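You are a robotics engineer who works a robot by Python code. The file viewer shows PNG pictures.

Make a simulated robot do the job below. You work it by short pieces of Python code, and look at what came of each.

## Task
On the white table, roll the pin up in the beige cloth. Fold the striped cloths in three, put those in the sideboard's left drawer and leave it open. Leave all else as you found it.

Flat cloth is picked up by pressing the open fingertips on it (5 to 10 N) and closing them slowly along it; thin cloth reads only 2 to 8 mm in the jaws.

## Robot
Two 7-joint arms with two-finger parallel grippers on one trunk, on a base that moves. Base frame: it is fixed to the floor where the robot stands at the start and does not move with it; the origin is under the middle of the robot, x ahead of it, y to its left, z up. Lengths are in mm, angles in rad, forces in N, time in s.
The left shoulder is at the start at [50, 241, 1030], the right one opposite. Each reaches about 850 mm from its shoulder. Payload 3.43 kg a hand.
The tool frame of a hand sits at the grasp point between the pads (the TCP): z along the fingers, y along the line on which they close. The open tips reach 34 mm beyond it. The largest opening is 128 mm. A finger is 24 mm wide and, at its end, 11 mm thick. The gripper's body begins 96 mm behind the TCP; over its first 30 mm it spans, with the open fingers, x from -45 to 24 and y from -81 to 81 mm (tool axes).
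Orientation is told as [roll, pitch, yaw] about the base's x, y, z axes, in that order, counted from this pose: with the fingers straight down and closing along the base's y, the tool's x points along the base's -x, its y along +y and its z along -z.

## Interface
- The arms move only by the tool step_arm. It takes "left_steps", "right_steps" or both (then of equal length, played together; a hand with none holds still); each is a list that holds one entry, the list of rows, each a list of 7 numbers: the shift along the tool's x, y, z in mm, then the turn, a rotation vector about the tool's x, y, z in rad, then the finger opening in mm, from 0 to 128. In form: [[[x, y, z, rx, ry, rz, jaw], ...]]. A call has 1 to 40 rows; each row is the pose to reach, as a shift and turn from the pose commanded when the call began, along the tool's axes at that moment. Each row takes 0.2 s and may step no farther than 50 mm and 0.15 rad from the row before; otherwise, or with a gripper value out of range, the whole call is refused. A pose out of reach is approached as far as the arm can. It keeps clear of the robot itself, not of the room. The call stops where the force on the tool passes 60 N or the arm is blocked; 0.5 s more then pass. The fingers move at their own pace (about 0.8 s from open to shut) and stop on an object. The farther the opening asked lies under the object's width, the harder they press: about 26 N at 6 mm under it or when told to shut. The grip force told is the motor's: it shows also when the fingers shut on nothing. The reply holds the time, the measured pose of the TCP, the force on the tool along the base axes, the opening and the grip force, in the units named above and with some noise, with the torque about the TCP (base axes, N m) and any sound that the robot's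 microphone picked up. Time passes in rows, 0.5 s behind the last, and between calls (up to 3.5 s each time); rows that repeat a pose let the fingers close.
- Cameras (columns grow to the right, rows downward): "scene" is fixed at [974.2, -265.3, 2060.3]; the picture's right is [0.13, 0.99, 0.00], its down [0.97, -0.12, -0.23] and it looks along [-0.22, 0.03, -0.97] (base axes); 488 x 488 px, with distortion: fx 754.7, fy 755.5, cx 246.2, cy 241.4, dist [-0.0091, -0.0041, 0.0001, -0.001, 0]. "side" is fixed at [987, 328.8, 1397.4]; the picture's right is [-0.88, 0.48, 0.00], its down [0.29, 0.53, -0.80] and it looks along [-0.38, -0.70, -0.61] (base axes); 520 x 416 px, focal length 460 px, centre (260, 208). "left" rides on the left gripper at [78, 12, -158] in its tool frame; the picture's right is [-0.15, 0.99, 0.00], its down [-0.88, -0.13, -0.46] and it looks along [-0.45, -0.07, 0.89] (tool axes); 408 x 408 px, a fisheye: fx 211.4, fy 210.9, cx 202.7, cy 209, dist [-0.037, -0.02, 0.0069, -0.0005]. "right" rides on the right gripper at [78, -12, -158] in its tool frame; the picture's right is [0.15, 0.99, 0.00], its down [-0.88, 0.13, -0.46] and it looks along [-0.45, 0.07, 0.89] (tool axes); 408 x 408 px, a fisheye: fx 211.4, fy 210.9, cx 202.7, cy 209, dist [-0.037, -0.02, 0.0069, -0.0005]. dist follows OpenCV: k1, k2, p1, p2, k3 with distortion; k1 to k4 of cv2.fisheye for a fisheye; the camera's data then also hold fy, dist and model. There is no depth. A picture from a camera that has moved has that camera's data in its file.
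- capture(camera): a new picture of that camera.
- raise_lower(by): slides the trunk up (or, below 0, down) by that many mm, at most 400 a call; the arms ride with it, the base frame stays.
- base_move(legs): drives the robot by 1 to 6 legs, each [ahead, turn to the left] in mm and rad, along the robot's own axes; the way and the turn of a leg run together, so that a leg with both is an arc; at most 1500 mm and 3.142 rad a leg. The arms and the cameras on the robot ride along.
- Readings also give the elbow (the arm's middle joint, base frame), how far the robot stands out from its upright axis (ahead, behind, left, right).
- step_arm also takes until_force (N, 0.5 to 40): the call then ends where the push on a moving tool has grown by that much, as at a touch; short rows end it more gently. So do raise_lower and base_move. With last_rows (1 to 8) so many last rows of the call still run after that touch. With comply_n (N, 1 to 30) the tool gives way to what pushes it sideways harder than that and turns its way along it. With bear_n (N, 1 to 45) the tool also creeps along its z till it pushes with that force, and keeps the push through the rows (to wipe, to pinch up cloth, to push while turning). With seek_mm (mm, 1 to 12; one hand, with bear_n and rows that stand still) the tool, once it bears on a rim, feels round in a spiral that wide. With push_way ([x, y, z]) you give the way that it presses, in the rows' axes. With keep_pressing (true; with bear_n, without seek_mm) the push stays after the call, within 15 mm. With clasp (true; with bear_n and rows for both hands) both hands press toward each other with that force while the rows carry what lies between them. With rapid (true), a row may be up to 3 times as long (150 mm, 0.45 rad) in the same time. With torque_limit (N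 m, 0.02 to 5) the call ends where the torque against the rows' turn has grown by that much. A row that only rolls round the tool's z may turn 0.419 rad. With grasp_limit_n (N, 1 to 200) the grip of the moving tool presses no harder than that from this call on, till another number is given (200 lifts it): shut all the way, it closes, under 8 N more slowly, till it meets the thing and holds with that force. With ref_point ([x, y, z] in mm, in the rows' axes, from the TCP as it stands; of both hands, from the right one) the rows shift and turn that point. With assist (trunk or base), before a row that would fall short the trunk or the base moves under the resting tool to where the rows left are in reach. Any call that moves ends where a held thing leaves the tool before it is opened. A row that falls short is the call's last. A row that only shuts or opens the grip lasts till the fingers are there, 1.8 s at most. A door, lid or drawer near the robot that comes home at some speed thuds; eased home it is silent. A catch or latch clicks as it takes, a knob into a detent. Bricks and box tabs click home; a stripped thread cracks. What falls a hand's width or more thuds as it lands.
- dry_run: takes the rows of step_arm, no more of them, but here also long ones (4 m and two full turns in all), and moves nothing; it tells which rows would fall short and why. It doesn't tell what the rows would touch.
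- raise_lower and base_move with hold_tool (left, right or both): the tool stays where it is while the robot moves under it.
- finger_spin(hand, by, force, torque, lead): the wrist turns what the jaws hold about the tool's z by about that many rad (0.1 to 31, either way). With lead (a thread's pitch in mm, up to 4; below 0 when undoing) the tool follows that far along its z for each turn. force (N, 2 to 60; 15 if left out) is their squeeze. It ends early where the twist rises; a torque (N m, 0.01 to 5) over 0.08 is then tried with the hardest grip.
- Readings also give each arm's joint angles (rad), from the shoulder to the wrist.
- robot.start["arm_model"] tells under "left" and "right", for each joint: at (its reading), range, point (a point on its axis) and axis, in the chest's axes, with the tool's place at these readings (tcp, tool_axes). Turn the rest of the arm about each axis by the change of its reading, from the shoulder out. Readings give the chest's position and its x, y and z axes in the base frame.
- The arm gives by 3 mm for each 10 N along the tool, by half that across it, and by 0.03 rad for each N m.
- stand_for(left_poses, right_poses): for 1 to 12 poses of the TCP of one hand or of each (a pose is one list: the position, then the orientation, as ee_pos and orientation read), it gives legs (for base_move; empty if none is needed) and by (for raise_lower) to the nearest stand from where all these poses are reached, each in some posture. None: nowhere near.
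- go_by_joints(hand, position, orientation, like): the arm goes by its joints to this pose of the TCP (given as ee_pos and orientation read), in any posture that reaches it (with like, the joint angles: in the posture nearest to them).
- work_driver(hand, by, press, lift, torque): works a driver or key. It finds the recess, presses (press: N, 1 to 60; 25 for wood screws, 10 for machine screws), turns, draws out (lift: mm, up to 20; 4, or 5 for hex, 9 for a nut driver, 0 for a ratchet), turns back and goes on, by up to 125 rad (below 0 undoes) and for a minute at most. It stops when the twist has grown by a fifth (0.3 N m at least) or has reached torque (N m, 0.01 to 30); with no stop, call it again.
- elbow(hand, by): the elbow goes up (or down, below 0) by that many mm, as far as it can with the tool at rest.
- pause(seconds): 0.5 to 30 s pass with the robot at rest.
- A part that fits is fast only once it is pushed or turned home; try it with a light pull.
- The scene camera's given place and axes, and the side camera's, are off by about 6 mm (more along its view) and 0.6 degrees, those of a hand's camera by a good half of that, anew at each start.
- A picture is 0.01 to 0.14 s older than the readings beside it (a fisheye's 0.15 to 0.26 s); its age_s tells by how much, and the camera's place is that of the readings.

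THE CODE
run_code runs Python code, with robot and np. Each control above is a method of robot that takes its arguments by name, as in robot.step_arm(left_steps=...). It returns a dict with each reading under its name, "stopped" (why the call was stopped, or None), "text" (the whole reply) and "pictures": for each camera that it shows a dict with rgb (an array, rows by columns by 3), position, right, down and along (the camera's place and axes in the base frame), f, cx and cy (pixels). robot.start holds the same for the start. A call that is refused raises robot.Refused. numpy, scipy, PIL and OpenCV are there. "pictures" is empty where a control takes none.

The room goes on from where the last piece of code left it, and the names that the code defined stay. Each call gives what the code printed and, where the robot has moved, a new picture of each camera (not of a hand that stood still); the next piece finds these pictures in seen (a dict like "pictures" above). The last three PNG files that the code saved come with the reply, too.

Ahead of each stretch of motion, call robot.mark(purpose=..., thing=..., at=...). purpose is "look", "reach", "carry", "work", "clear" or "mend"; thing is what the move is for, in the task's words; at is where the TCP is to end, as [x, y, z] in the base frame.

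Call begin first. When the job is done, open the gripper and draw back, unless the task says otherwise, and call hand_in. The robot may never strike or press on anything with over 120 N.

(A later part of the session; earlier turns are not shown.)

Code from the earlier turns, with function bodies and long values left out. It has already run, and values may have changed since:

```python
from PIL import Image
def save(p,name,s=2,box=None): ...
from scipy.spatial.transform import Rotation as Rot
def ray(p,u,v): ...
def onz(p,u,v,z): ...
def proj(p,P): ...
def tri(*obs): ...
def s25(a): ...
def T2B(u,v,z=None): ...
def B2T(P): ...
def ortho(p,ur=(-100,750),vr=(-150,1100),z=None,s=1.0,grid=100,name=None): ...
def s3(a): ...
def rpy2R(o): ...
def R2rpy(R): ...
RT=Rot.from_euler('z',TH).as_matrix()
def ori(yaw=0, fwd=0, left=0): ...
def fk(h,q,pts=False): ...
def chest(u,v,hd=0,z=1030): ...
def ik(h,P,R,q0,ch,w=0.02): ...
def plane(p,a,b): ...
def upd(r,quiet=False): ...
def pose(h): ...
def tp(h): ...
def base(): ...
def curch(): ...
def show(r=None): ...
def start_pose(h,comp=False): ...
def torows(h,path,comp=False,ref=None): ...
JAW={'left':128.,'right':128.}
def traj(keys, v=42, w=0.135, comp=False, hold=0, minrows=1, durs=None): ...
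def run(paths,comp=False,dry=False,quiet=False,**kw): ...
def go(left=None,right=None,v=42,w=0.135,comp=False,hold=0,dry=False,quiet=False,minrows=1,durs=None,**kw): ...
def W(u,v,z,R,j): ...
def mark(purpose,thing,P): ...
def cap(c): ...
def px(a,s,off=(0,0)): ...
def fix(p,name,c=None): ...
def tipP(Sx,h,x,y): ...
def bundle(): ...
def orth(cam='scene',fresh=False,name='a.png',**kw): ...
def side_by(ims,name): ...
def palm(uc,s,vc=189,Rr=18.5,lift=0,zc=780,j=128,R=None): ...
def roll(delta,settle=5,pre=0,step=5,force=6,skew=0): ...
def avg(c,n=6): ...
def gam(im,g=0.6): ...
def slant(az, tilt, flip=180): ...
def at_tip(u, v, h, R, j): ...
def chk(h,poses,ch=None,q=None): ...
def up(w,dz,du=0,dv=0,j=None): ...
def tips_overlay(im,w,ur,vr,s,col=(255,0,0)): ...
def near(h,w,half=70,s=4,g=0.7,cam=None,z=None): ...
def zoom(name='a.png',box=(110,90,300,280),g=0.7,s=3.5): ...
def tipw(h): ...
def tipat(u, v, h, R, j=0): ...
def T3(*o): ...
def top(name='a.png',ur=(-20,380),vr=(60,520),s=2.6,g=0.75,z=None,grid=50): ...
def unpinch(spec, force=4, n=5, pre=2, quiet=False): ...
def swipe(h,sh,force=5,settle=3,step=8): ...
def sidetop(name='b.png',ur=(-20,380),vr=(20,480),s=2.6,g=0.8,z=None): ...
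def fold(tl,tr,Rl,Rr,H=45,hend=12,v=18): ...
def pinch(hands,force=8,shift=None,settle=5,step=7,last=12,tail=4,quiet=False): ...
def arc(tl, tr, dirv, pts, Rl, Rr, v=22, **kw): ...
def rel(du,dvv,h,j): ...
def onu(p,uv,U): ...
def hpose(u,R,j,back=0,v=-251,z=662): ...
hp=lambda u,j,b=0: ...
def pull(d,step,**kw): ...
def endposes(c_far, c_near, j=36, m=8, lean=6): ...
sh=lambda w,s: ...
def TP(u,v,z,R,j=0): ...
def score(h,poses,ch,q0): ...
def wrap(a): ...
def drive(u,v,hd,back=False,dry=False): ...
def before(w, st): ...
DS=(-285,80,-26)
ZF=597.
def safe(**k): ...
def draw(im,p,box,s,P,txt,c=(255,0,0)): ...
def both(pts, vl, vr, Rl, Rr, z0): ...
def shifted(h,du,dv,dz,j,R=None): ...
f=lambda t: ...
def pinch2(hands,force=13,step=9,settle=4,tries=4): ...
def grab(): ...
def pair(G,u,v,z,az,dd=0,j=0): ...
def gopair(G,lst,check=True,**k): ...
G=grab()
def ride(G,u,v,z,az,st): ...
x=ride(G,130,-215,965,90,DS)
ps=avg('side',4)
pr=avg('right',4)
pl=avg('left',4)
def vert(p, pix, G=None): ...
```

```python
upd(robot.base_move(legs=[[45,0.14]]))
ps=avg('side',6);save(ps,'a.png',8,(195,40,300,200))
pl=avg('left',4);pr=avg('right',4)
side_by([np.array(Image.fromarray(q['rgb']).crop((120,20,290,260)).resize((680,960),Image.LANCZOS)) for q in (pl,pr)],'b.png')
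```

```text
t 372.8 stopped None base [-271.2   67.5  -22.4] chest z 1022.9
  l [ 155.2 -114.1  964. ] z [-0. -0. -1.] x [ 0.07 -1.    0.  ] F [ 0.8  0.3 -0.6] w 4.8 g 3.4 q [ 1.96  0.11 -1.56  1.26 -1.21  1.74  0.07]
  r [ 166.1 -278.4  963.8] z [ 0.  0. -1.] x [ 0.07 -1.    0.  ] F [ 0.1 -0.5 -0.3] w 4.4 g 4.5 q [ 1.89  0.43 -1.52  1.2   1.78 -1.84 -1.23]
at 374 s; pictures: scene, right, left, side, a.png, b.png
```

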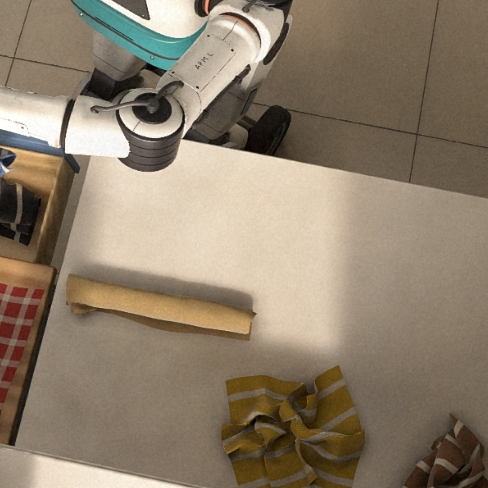

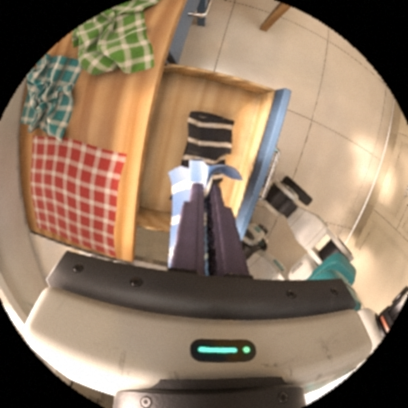

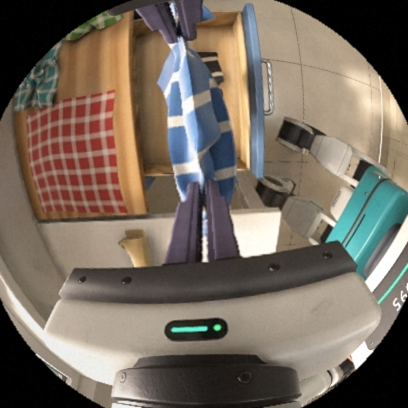

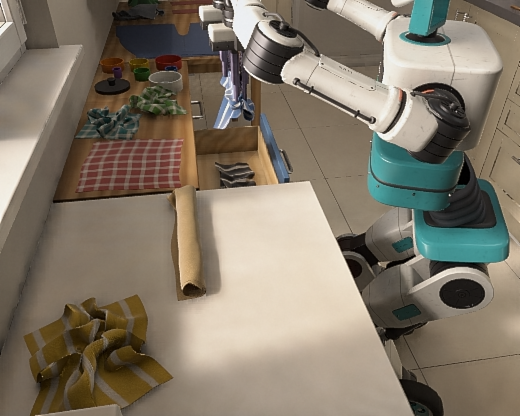

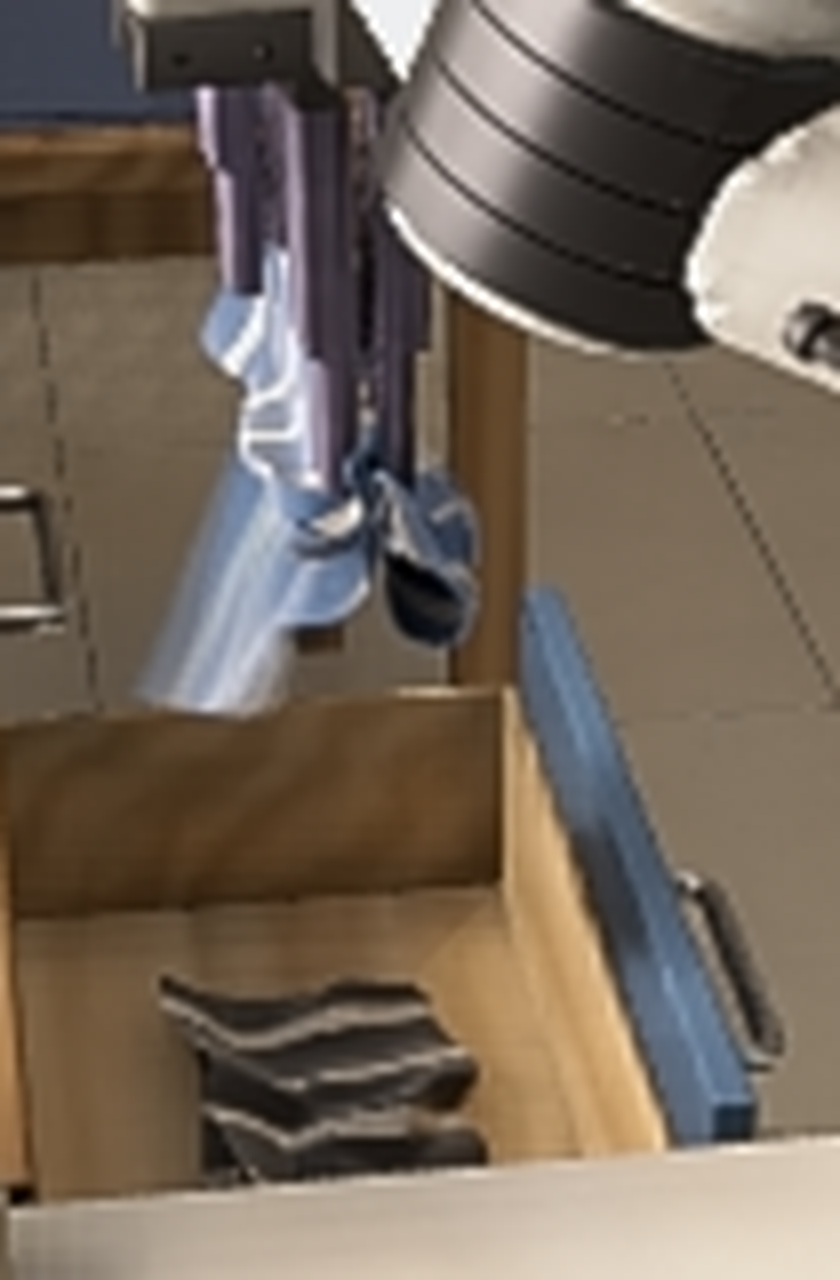

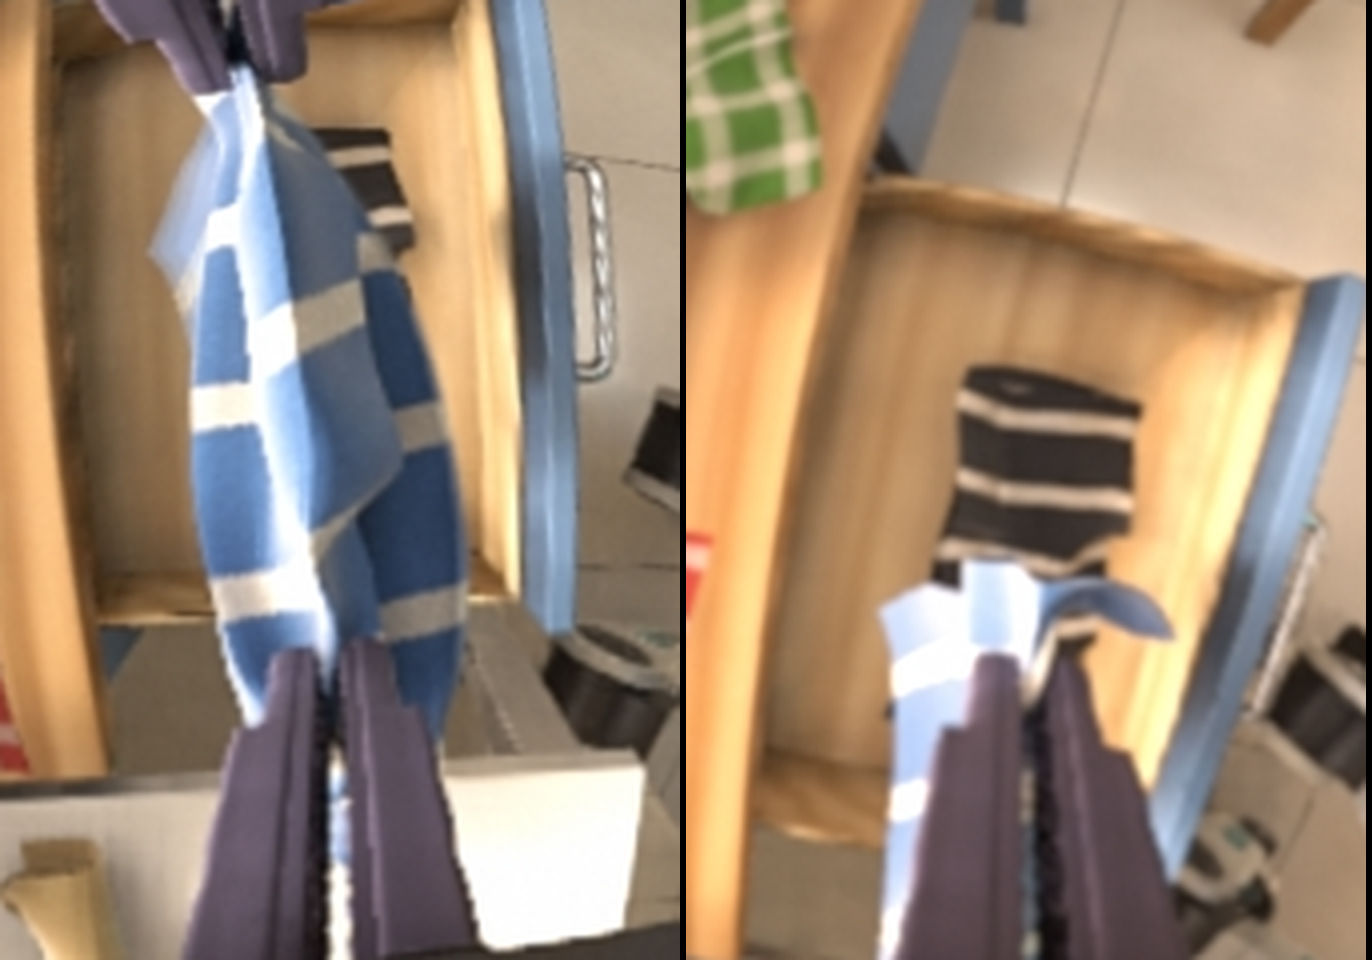

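```python
G=grab();print(G['az'],G['d']);Rv=ori(90)
G['Rl']=G['Rr']=ori(G['az']+0.4)
H=lambda h:ZF+34+h
gopair(G,[(186,-275,H(235),91),(188,-285,H(165),90),(168,-258,H(112),90),(148,-234,H(68),90),(168,-232,H(40),90)],v=24)
def drawer_view(z=615):
    pl=avg('left',4); pl['rgb']=gam(pl['rgb'],0.6);pr=avg('right',4); pr['rgb']=gam(pr['rgb'],0.6)
    side_by([ortho(pl,ur=(50,280),vr=(-400,-80),s=2.2,grid=20,z=z),ortho(pr,ur=(50,280),vr=(-400,-80),s=2.2,grid=20,z=z)],'a.png')
    ps=avg('side',6); ps['rgb']=gam(ps['rgb'],0.6);pc=avg('scene',6); pc['rgb']=gam(pc['rgb'],0.6)
    side_by([np.array(Image.fromarray(ps['rgb']).crop((200,135,272,195)).resize((720,600),Image.LANCZOS)),np.array(Image.fromarray(pc['rgb']).crop((0,160,70,260)).resize((420,600),Image.LANCZOS))],'b.png')
drawer_view()
```

```text
93.78420778528069 164.66769567829633
t 377.4 stopped None base [-271.1   67.3  -22.3] chest z 1022.7
  l [ 168.2 -149.2  670.9] z [-0. -0. -1.] x [ 0.01 -1.    0.  ] F [ 0.2 -1.  -0.2] w 4.8 g 2.7 q [ 1.48 -0.01 -1.85  1.14 -1.53  1.28 -0.02]
  r [ 167.7 -314.   670.9] z [ 0.  0. -1.] x [ 0.01 -1.   -0.  ] F [-0.9 -0.2 -0.5] w 4.4 g 4.8 q [ 1.41  0.52 -1.68  1.25  1.5  -1.34 -1.22]
  | left joints allow a turn about the tool's z of: [2.967, -2.967] | right joints allow a turn about the tool's z of: [4.189, -1.745]
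at 377 s; pictures: scene, right, left, side, a.png, b.png
```

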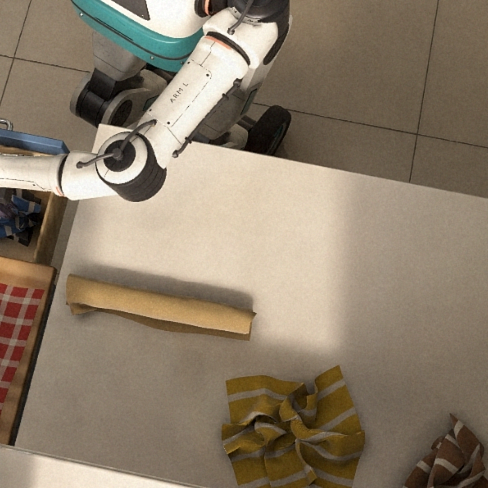

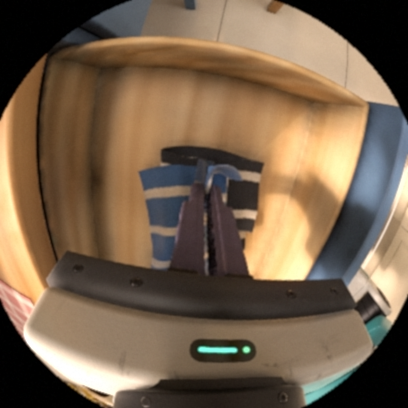

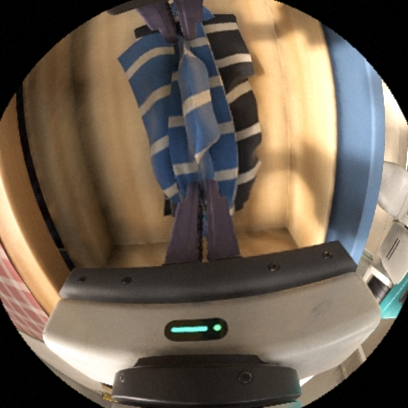

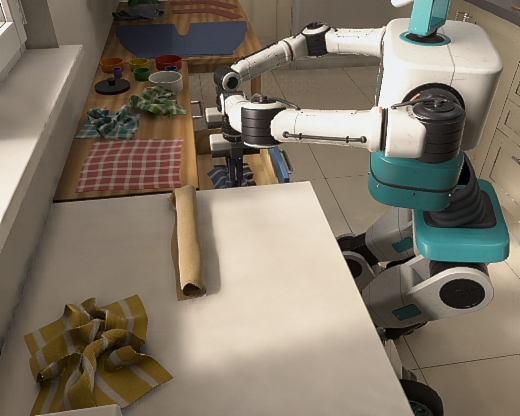

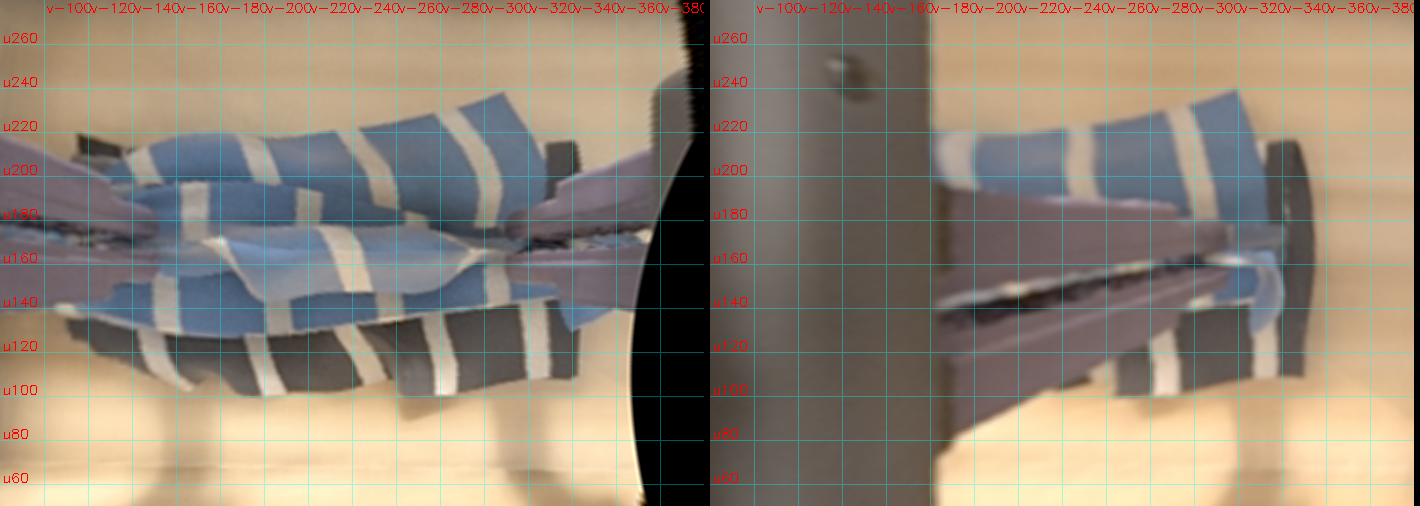

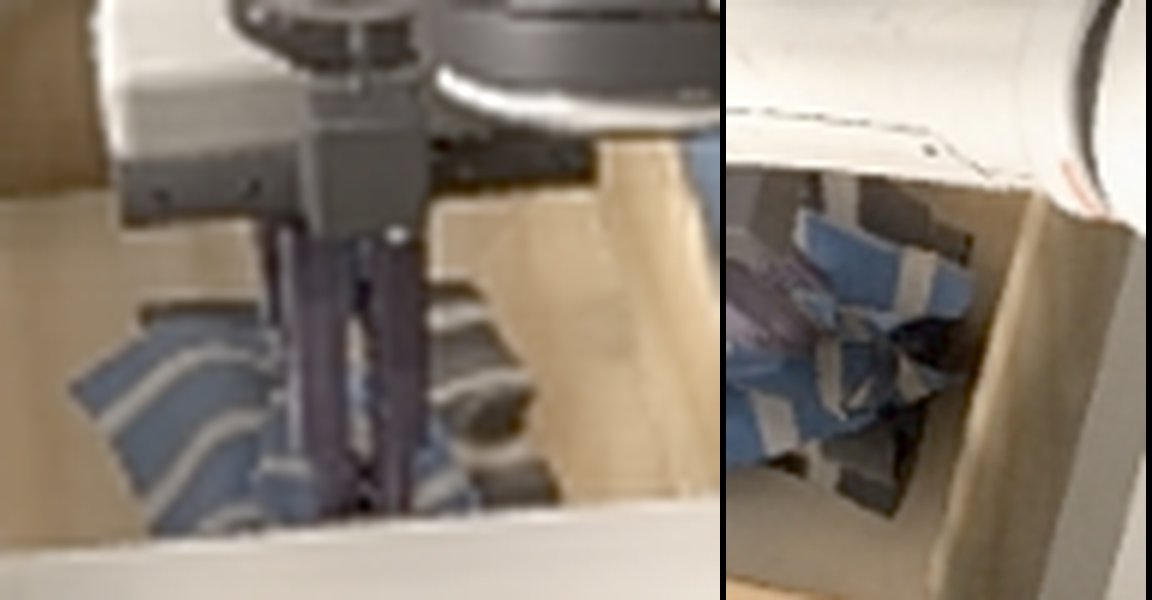

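```python
gopair(G,[(162,-234,H(27),90),(159,-236,H(16),90)],v=10,quiet=True,check=False)
mark('work','blue striped cloth',T2B(159,-318,642))
unpinch({'left':(58,(0,0)),'right':(58,(0,0))},force=5,n=6,pre=4)
drawer_view(z=612)
```

```text
t 381.6 stopped None base [-271.1   67.3  -22.3] chest z 1023.2
  l [ 158.9 -153.8  640.4] z [ 0.  0. -1.] x [ 0. -1. -0.] F [0.7 0.2 1.9] w 57.7 g 0.1 q [ 1.43 -0.04 -1.88  1.1  -1.57  1.24 -0.  ]
  r [ 159.  -318.3  639.5] z [ 0.  0. -1.] x [ 0. -1. -0.] F [-0.   1.6  2.4] w 58.1 g 0.1 q [ 1.37  0.52 -1.72  1.24  1.48 -1.27 -1.22]
  | left joints allow a turn about the tool's z of: [2.967, -2.967] | right joints allow a turn about the tool's z of: [4.189, -1.745]
at 382 s; pictures: scene, right, left, side, a.png, b.png
```

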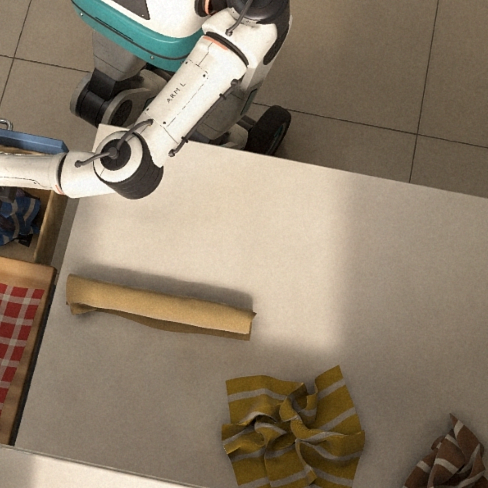

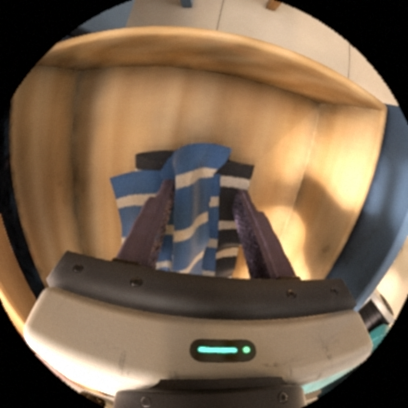

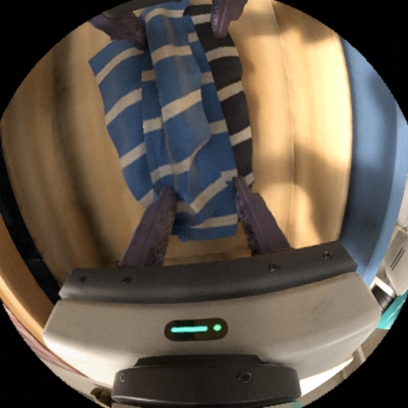

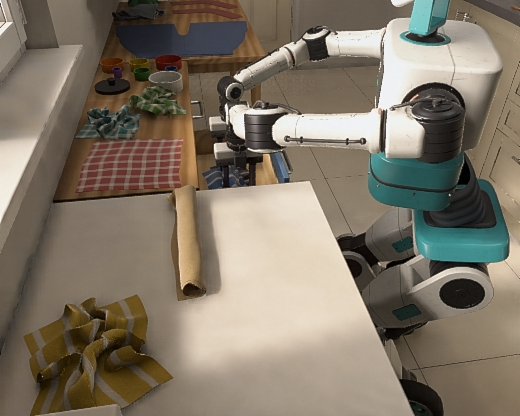

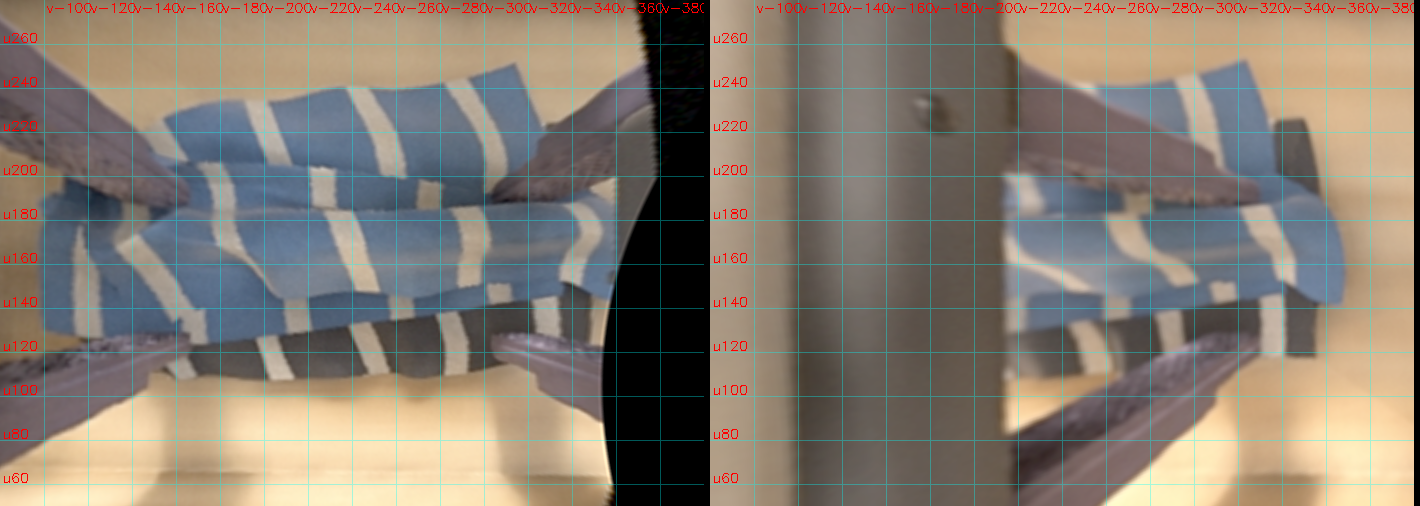

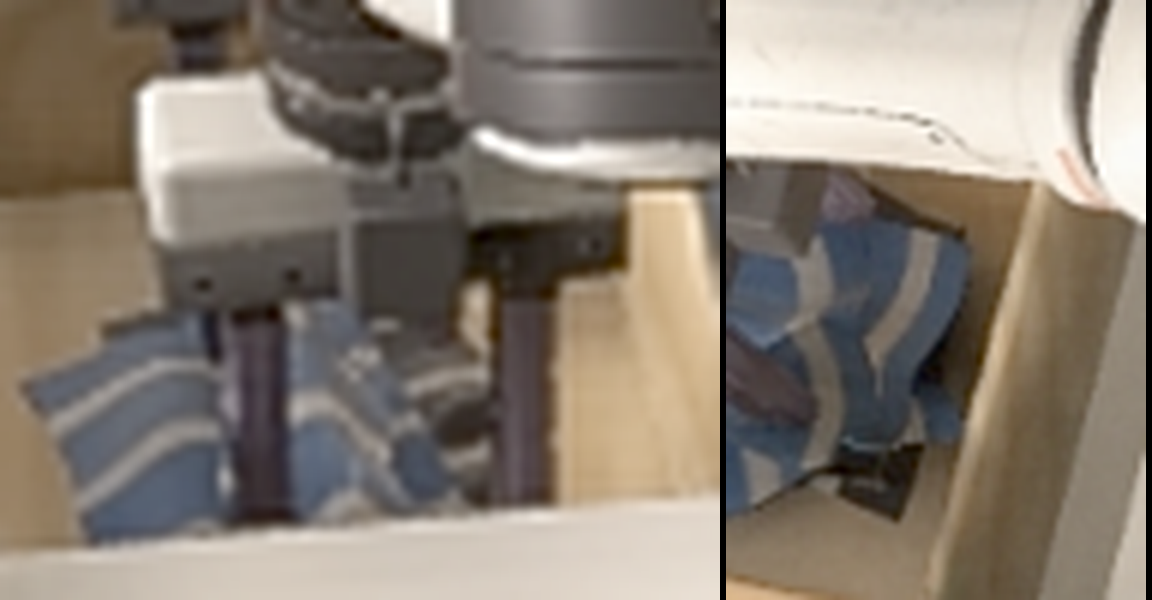

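```python
mark('mend','blue striped cloth',T2B(190,-318,715))
go(left=[shifted('left',0,0,35,58),W(175,-150,722,Rv,50)],right=[shifted('right',0,0,35,58),W(175,-318,722,Rv,50)],v=24)
pl=avg('left',6); pl['rgb']=gam(pl['rgb'],0.6);pr=avg('right',6); pr['rgb']=gam(pr['rgb'],0.6)
ortho(pl,ur=(80,280),vr=(-380,-70),s=3.4,grid=20,z=615,name='a.png');ortho(pr,ur=(80,280),vr=(-380,-70),s=3.4,grid=20,z=615,name='b.png')
ps=avg('side',6); ps['rgb']=gam(ps['rgb'],0.6);pc=avg('scene',6); pc['rgb']=gam(pc['rgb'],0.6)
side_by([np.array(Image.fromarray(ps['rgb']).crop((195,135,267,195)).resize((720,600),Image.LANCZOS)),np.array(Image.fromarray(pc['rgb']).crop((0,160,70,260)).resize((420,600),Image.LANCZOS))],'c.png')
```

```text
t 383.3 stopped None base [-271.1   67.4  -22.3] chest z 1023.2
  l [ 175.  -150.3  721.7] z [-0.  0. -1.] x [ 0.01 -1.   -0.  ] F [-0.5  1.  -1.4] w 49.6 g 0.0 q [ 1.57  0.   -1.8   1.17 -1.48  1.37 -0.02]
  r [ 175.5 -317.7  722. ] z [-0. -0. -1.] x [-0. -1.  0.] F [-1.3  0.3 -0.5] w 50.0 g 0.2 q [ 1.49  0.51 -1.65  1.25  1.54 -1.44 -1.22]
  | left joints allow a turn about the tool's z of: [2.967, -2.967] | right joints allow a turn about the tool's z of: [4.189, -1.745]
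at 383 s; pictures: scene, right, left, side, a.png, b.png, c.png
```

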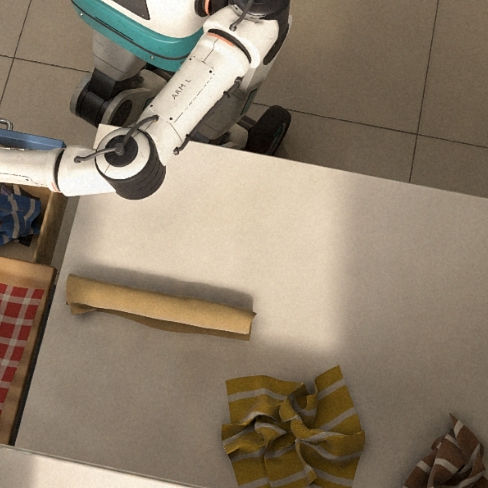

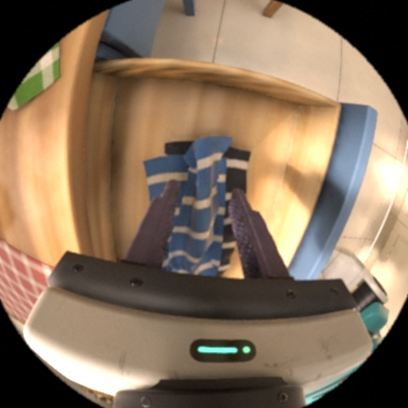

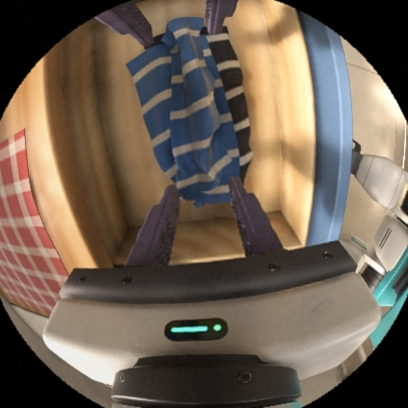

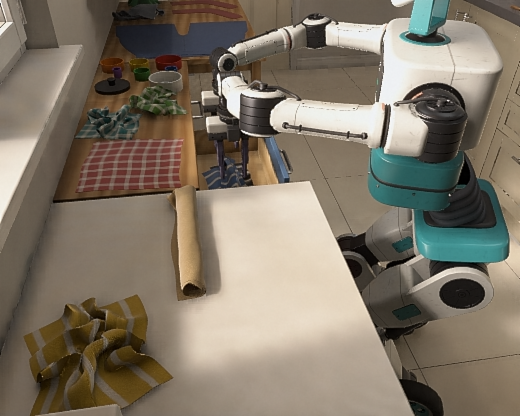

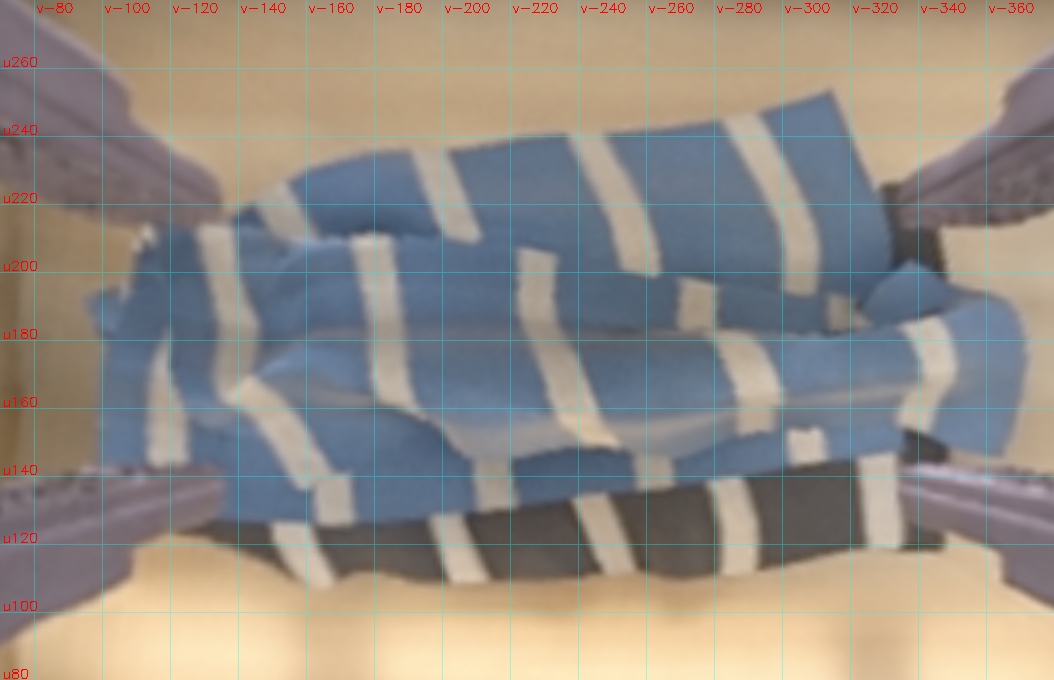

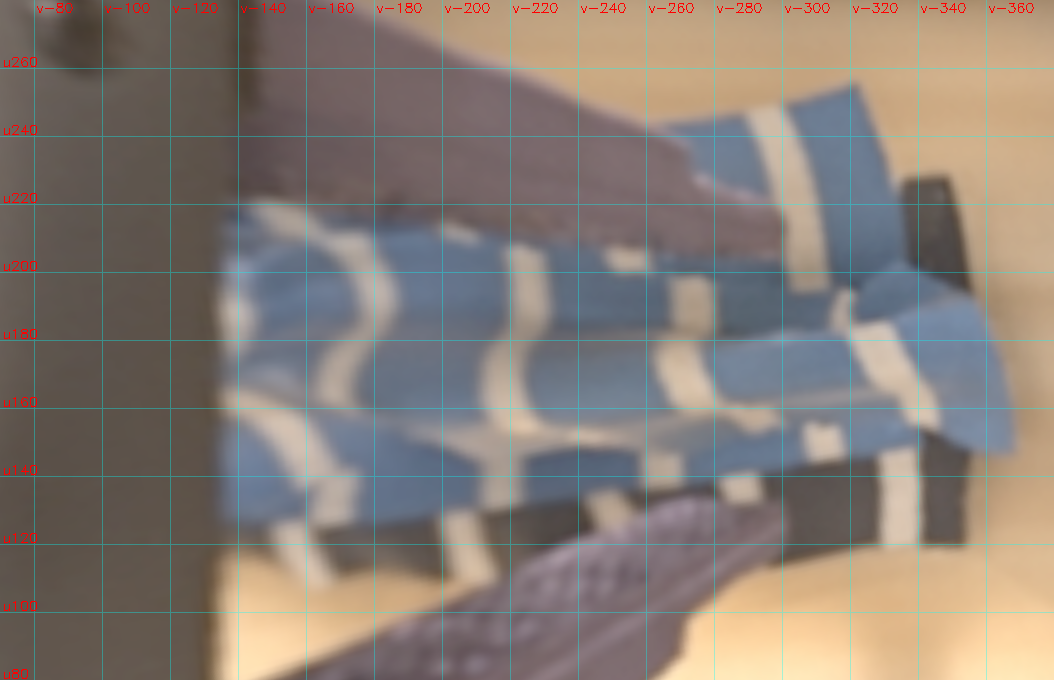

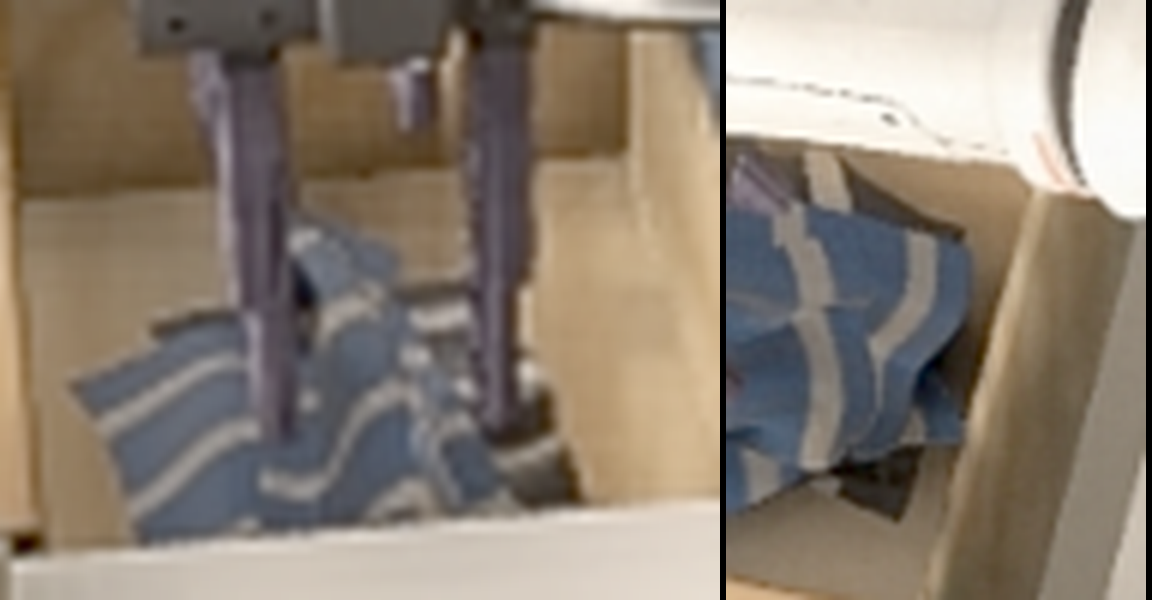

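```python
Rl=ori(88,9);Rr=ori(84,9)
gl=TP(201,-152,610,Rl,36);gr=TP(188,-316,610,Rr,36)
mark('mend','blue striped cloth',gr[0])
go(left=[up(gl,48,-5)],right=[up(gr,48,-5)],v=16)
side_by([near('left',gl,half=65,z=620,g=0.55),near('right',gr,half=65,z=620,g=0.55)],'a.png')
pl=avg('left',6); pl['rgb']=gam(pl['rgb'],0.55);pr=avg('right',6); pr['rgb']=gam(pr['rgb'],0.55)
save(pl,'b.png',4,(110,0,300,250));save(pr,'c.png',6,(120,110,290,280))
```

```text
t 384.6 stopped None base [-271.1   67.4  -22.3] chest z 1021.6
  l [ 190.8 -152.2  691.4] z [ 0.16 -0.   -0.99] x [-0.04 -1.   -0.  ] F [ 0.1 -0.1  1.5] w 36.3 g 0.0 q [ 1.56 -0.02 -1.88  1.21 -1.64  1.28  0.04]
  r [ 177.7 -315.9  691.1] z [ 0.16  0.   -0.99] x [-0.1  -0.99 -0.02] F [ 1.1 -0.6  0.5] w 36.3 g 0.1 q [ 1.44  0.61 -1.69  1.41  1.43 -1.22 -1.03]
  | left joints allow a turn about the tool's z of: [2.967, -2.967] | right joints allow a turn about the tool's z of: [4.014, -1.92]
at 385 s; pictures: scene, right, left, side, a.png, b.png, c.png
```

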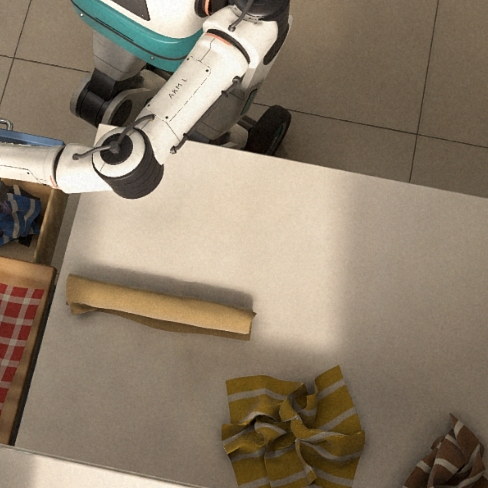

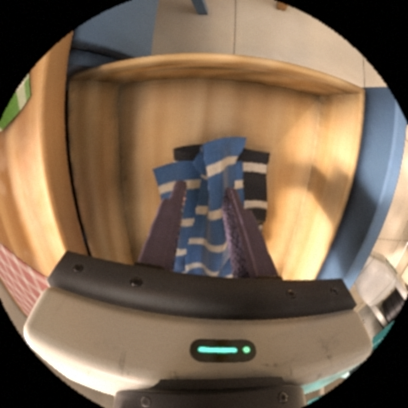

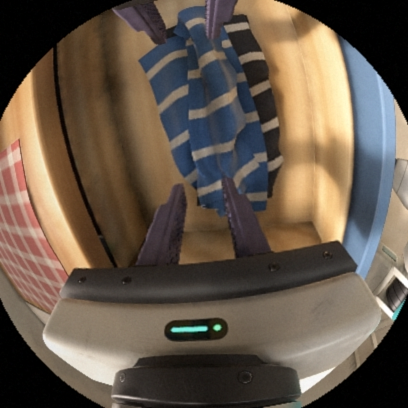

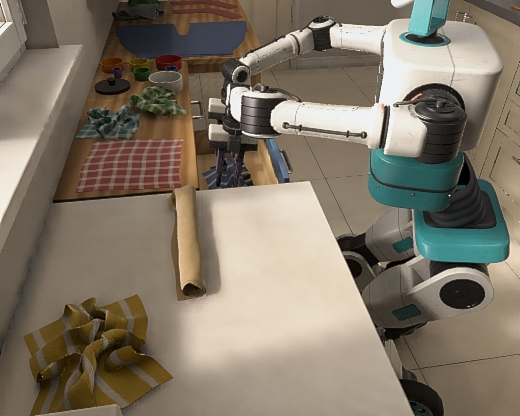

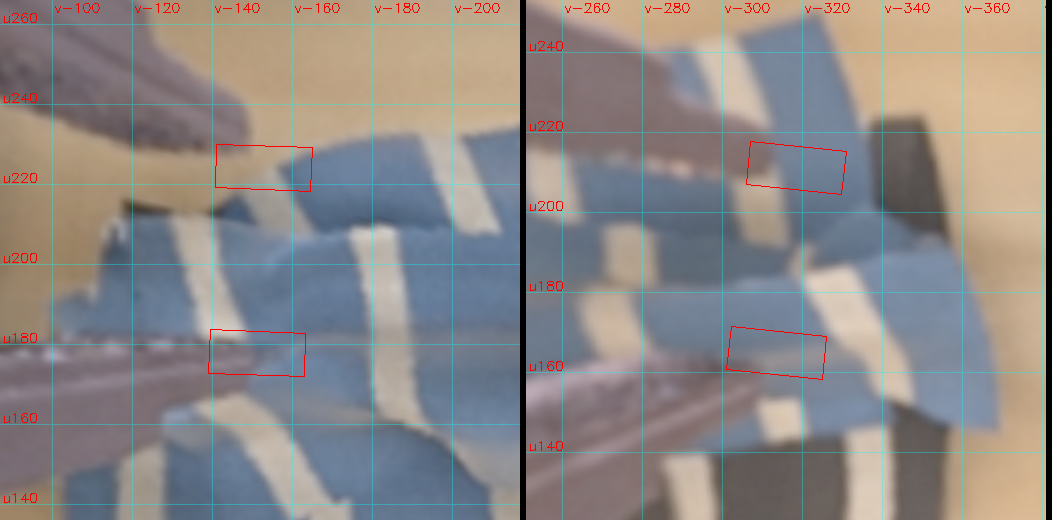

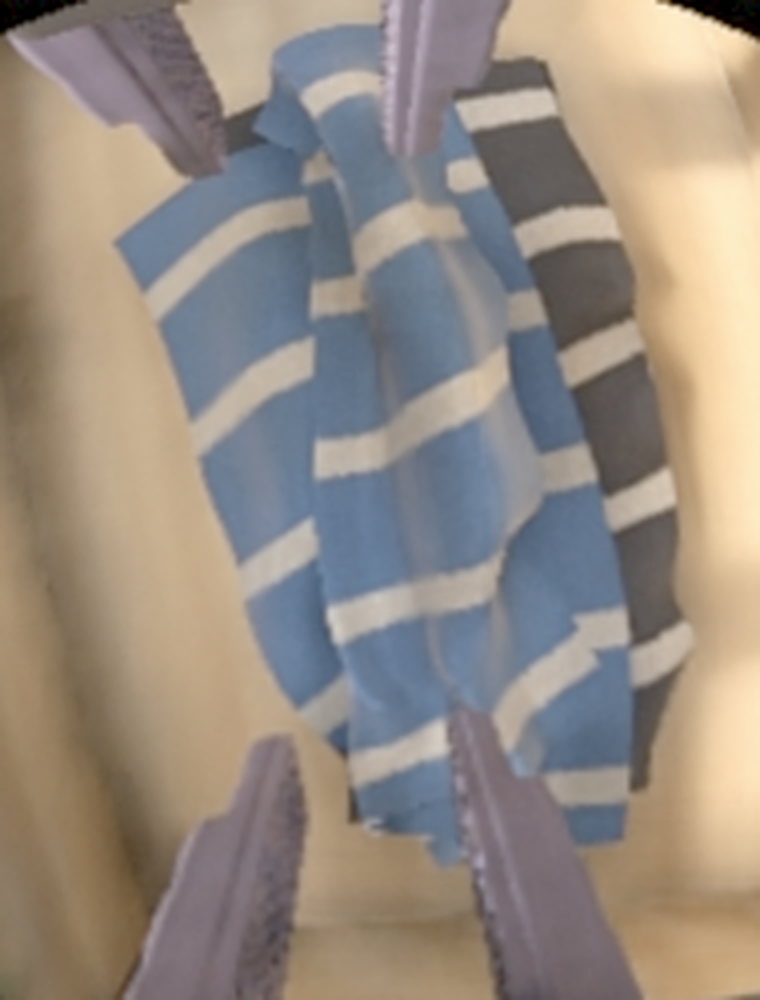

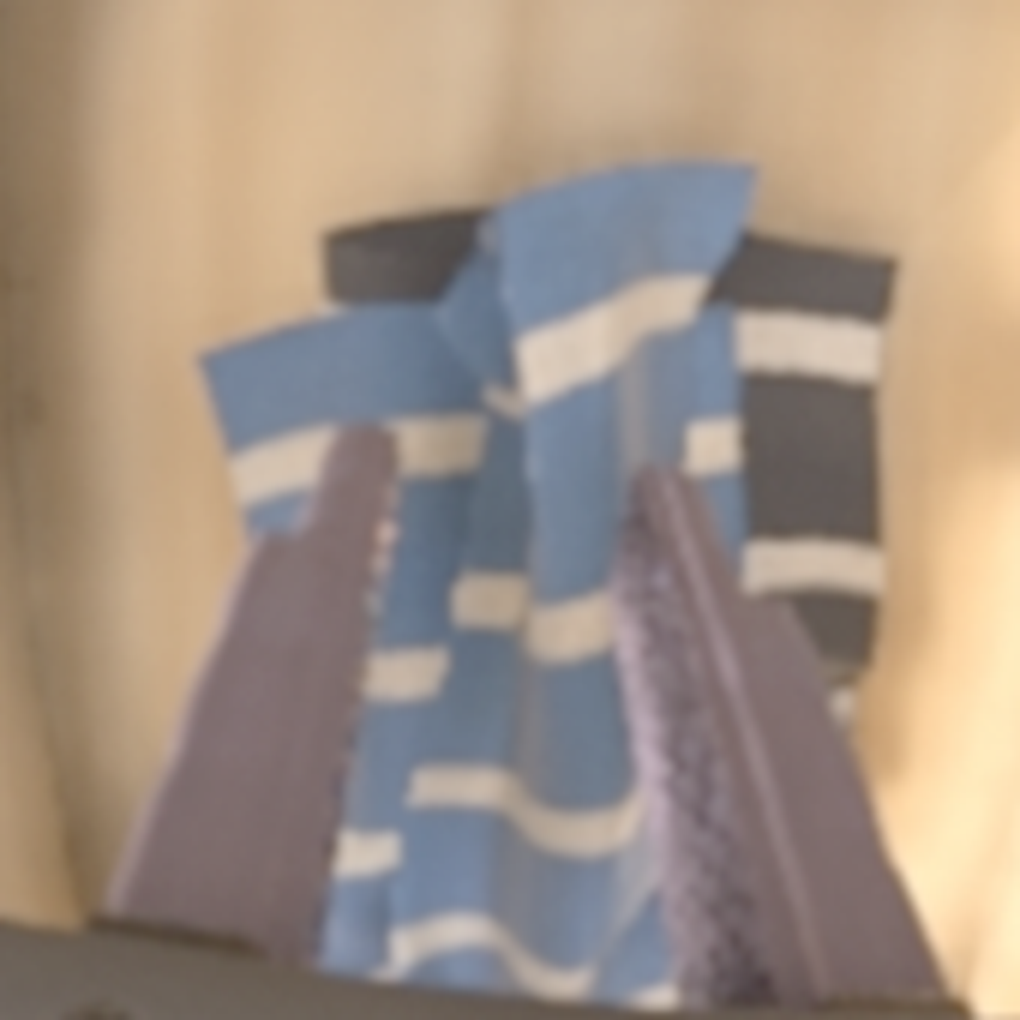

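```python
Rl=ori(88,5);Rr=ori(84,5)
gl=TP(196,-158,614,Rl,36);gr=TP(183,-316,612,Rr,36)
go(left=[gl],right=[gr],v=14,comp=True,quiet=True)
def closeshift(spec,steps=5,tail=3,**kw):
    args={}
    for h,sh in spec.items():
        P,R=pose(h);d=R.T@(RT@np.r_[sh,0]);j0=JAW[h];js=list(np.linspace(j0,12,steps)[1:])+[0.]*(1+tail);rows=[];prev=j0
        for j in js:
            g=1-(0.4*j+0.6*prev)/j0;prev=j;rows.append([*map(float,d*g),0,0,0,float(j)])
        args[h+'_steps']=[rows];JAW[h]=0.
    return upd(robot.step_arm(**args,**kw))
closeshift({'left':(14,0),'right':(15,-1.5)})
pl=avg('left',6); pl['rgb']=gam(pl['rgb'],0.55);pr=avg('right',6); pr['rgb']=gam(pr['rgb'],0.55)
save(pl,'b.png',4,(110,0,300,250));save(pr,'c.png',6,(120,110,290,280))
```

```text
t 387.7 stopped None base [-271.1   67.4  -22.3] chest z 1021.6
  l [ 206.5 -158.1  649.1] z [ 0.09  0.   -1.  ] x [-0.03 -1.   -0.  ] F [-1.6 -0.3 -0.2] w 2.2 g 20.6 q [ 1.44 -0.07 -1.88  0.98 -1.6   1.25 -0.12]
  r [ 195.  -317.9  646.2] z [ 0.09  0.   -1.  ] x [-0.11 -0.99 -0.01] F [-2.9  2.2  2.2] w 4.1 g 18.4 q [ 1.36  0.48 -1.69  1.16  1.45 -1.22 -1.13]
  | left joints allow a turn about the tool's z of: [2.793, -3.142] | right joints allow a turn about the tool's z of: [4.189, -1.745]
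at 388 s; pictures: scene, right, left, side, b.png, c.png
```

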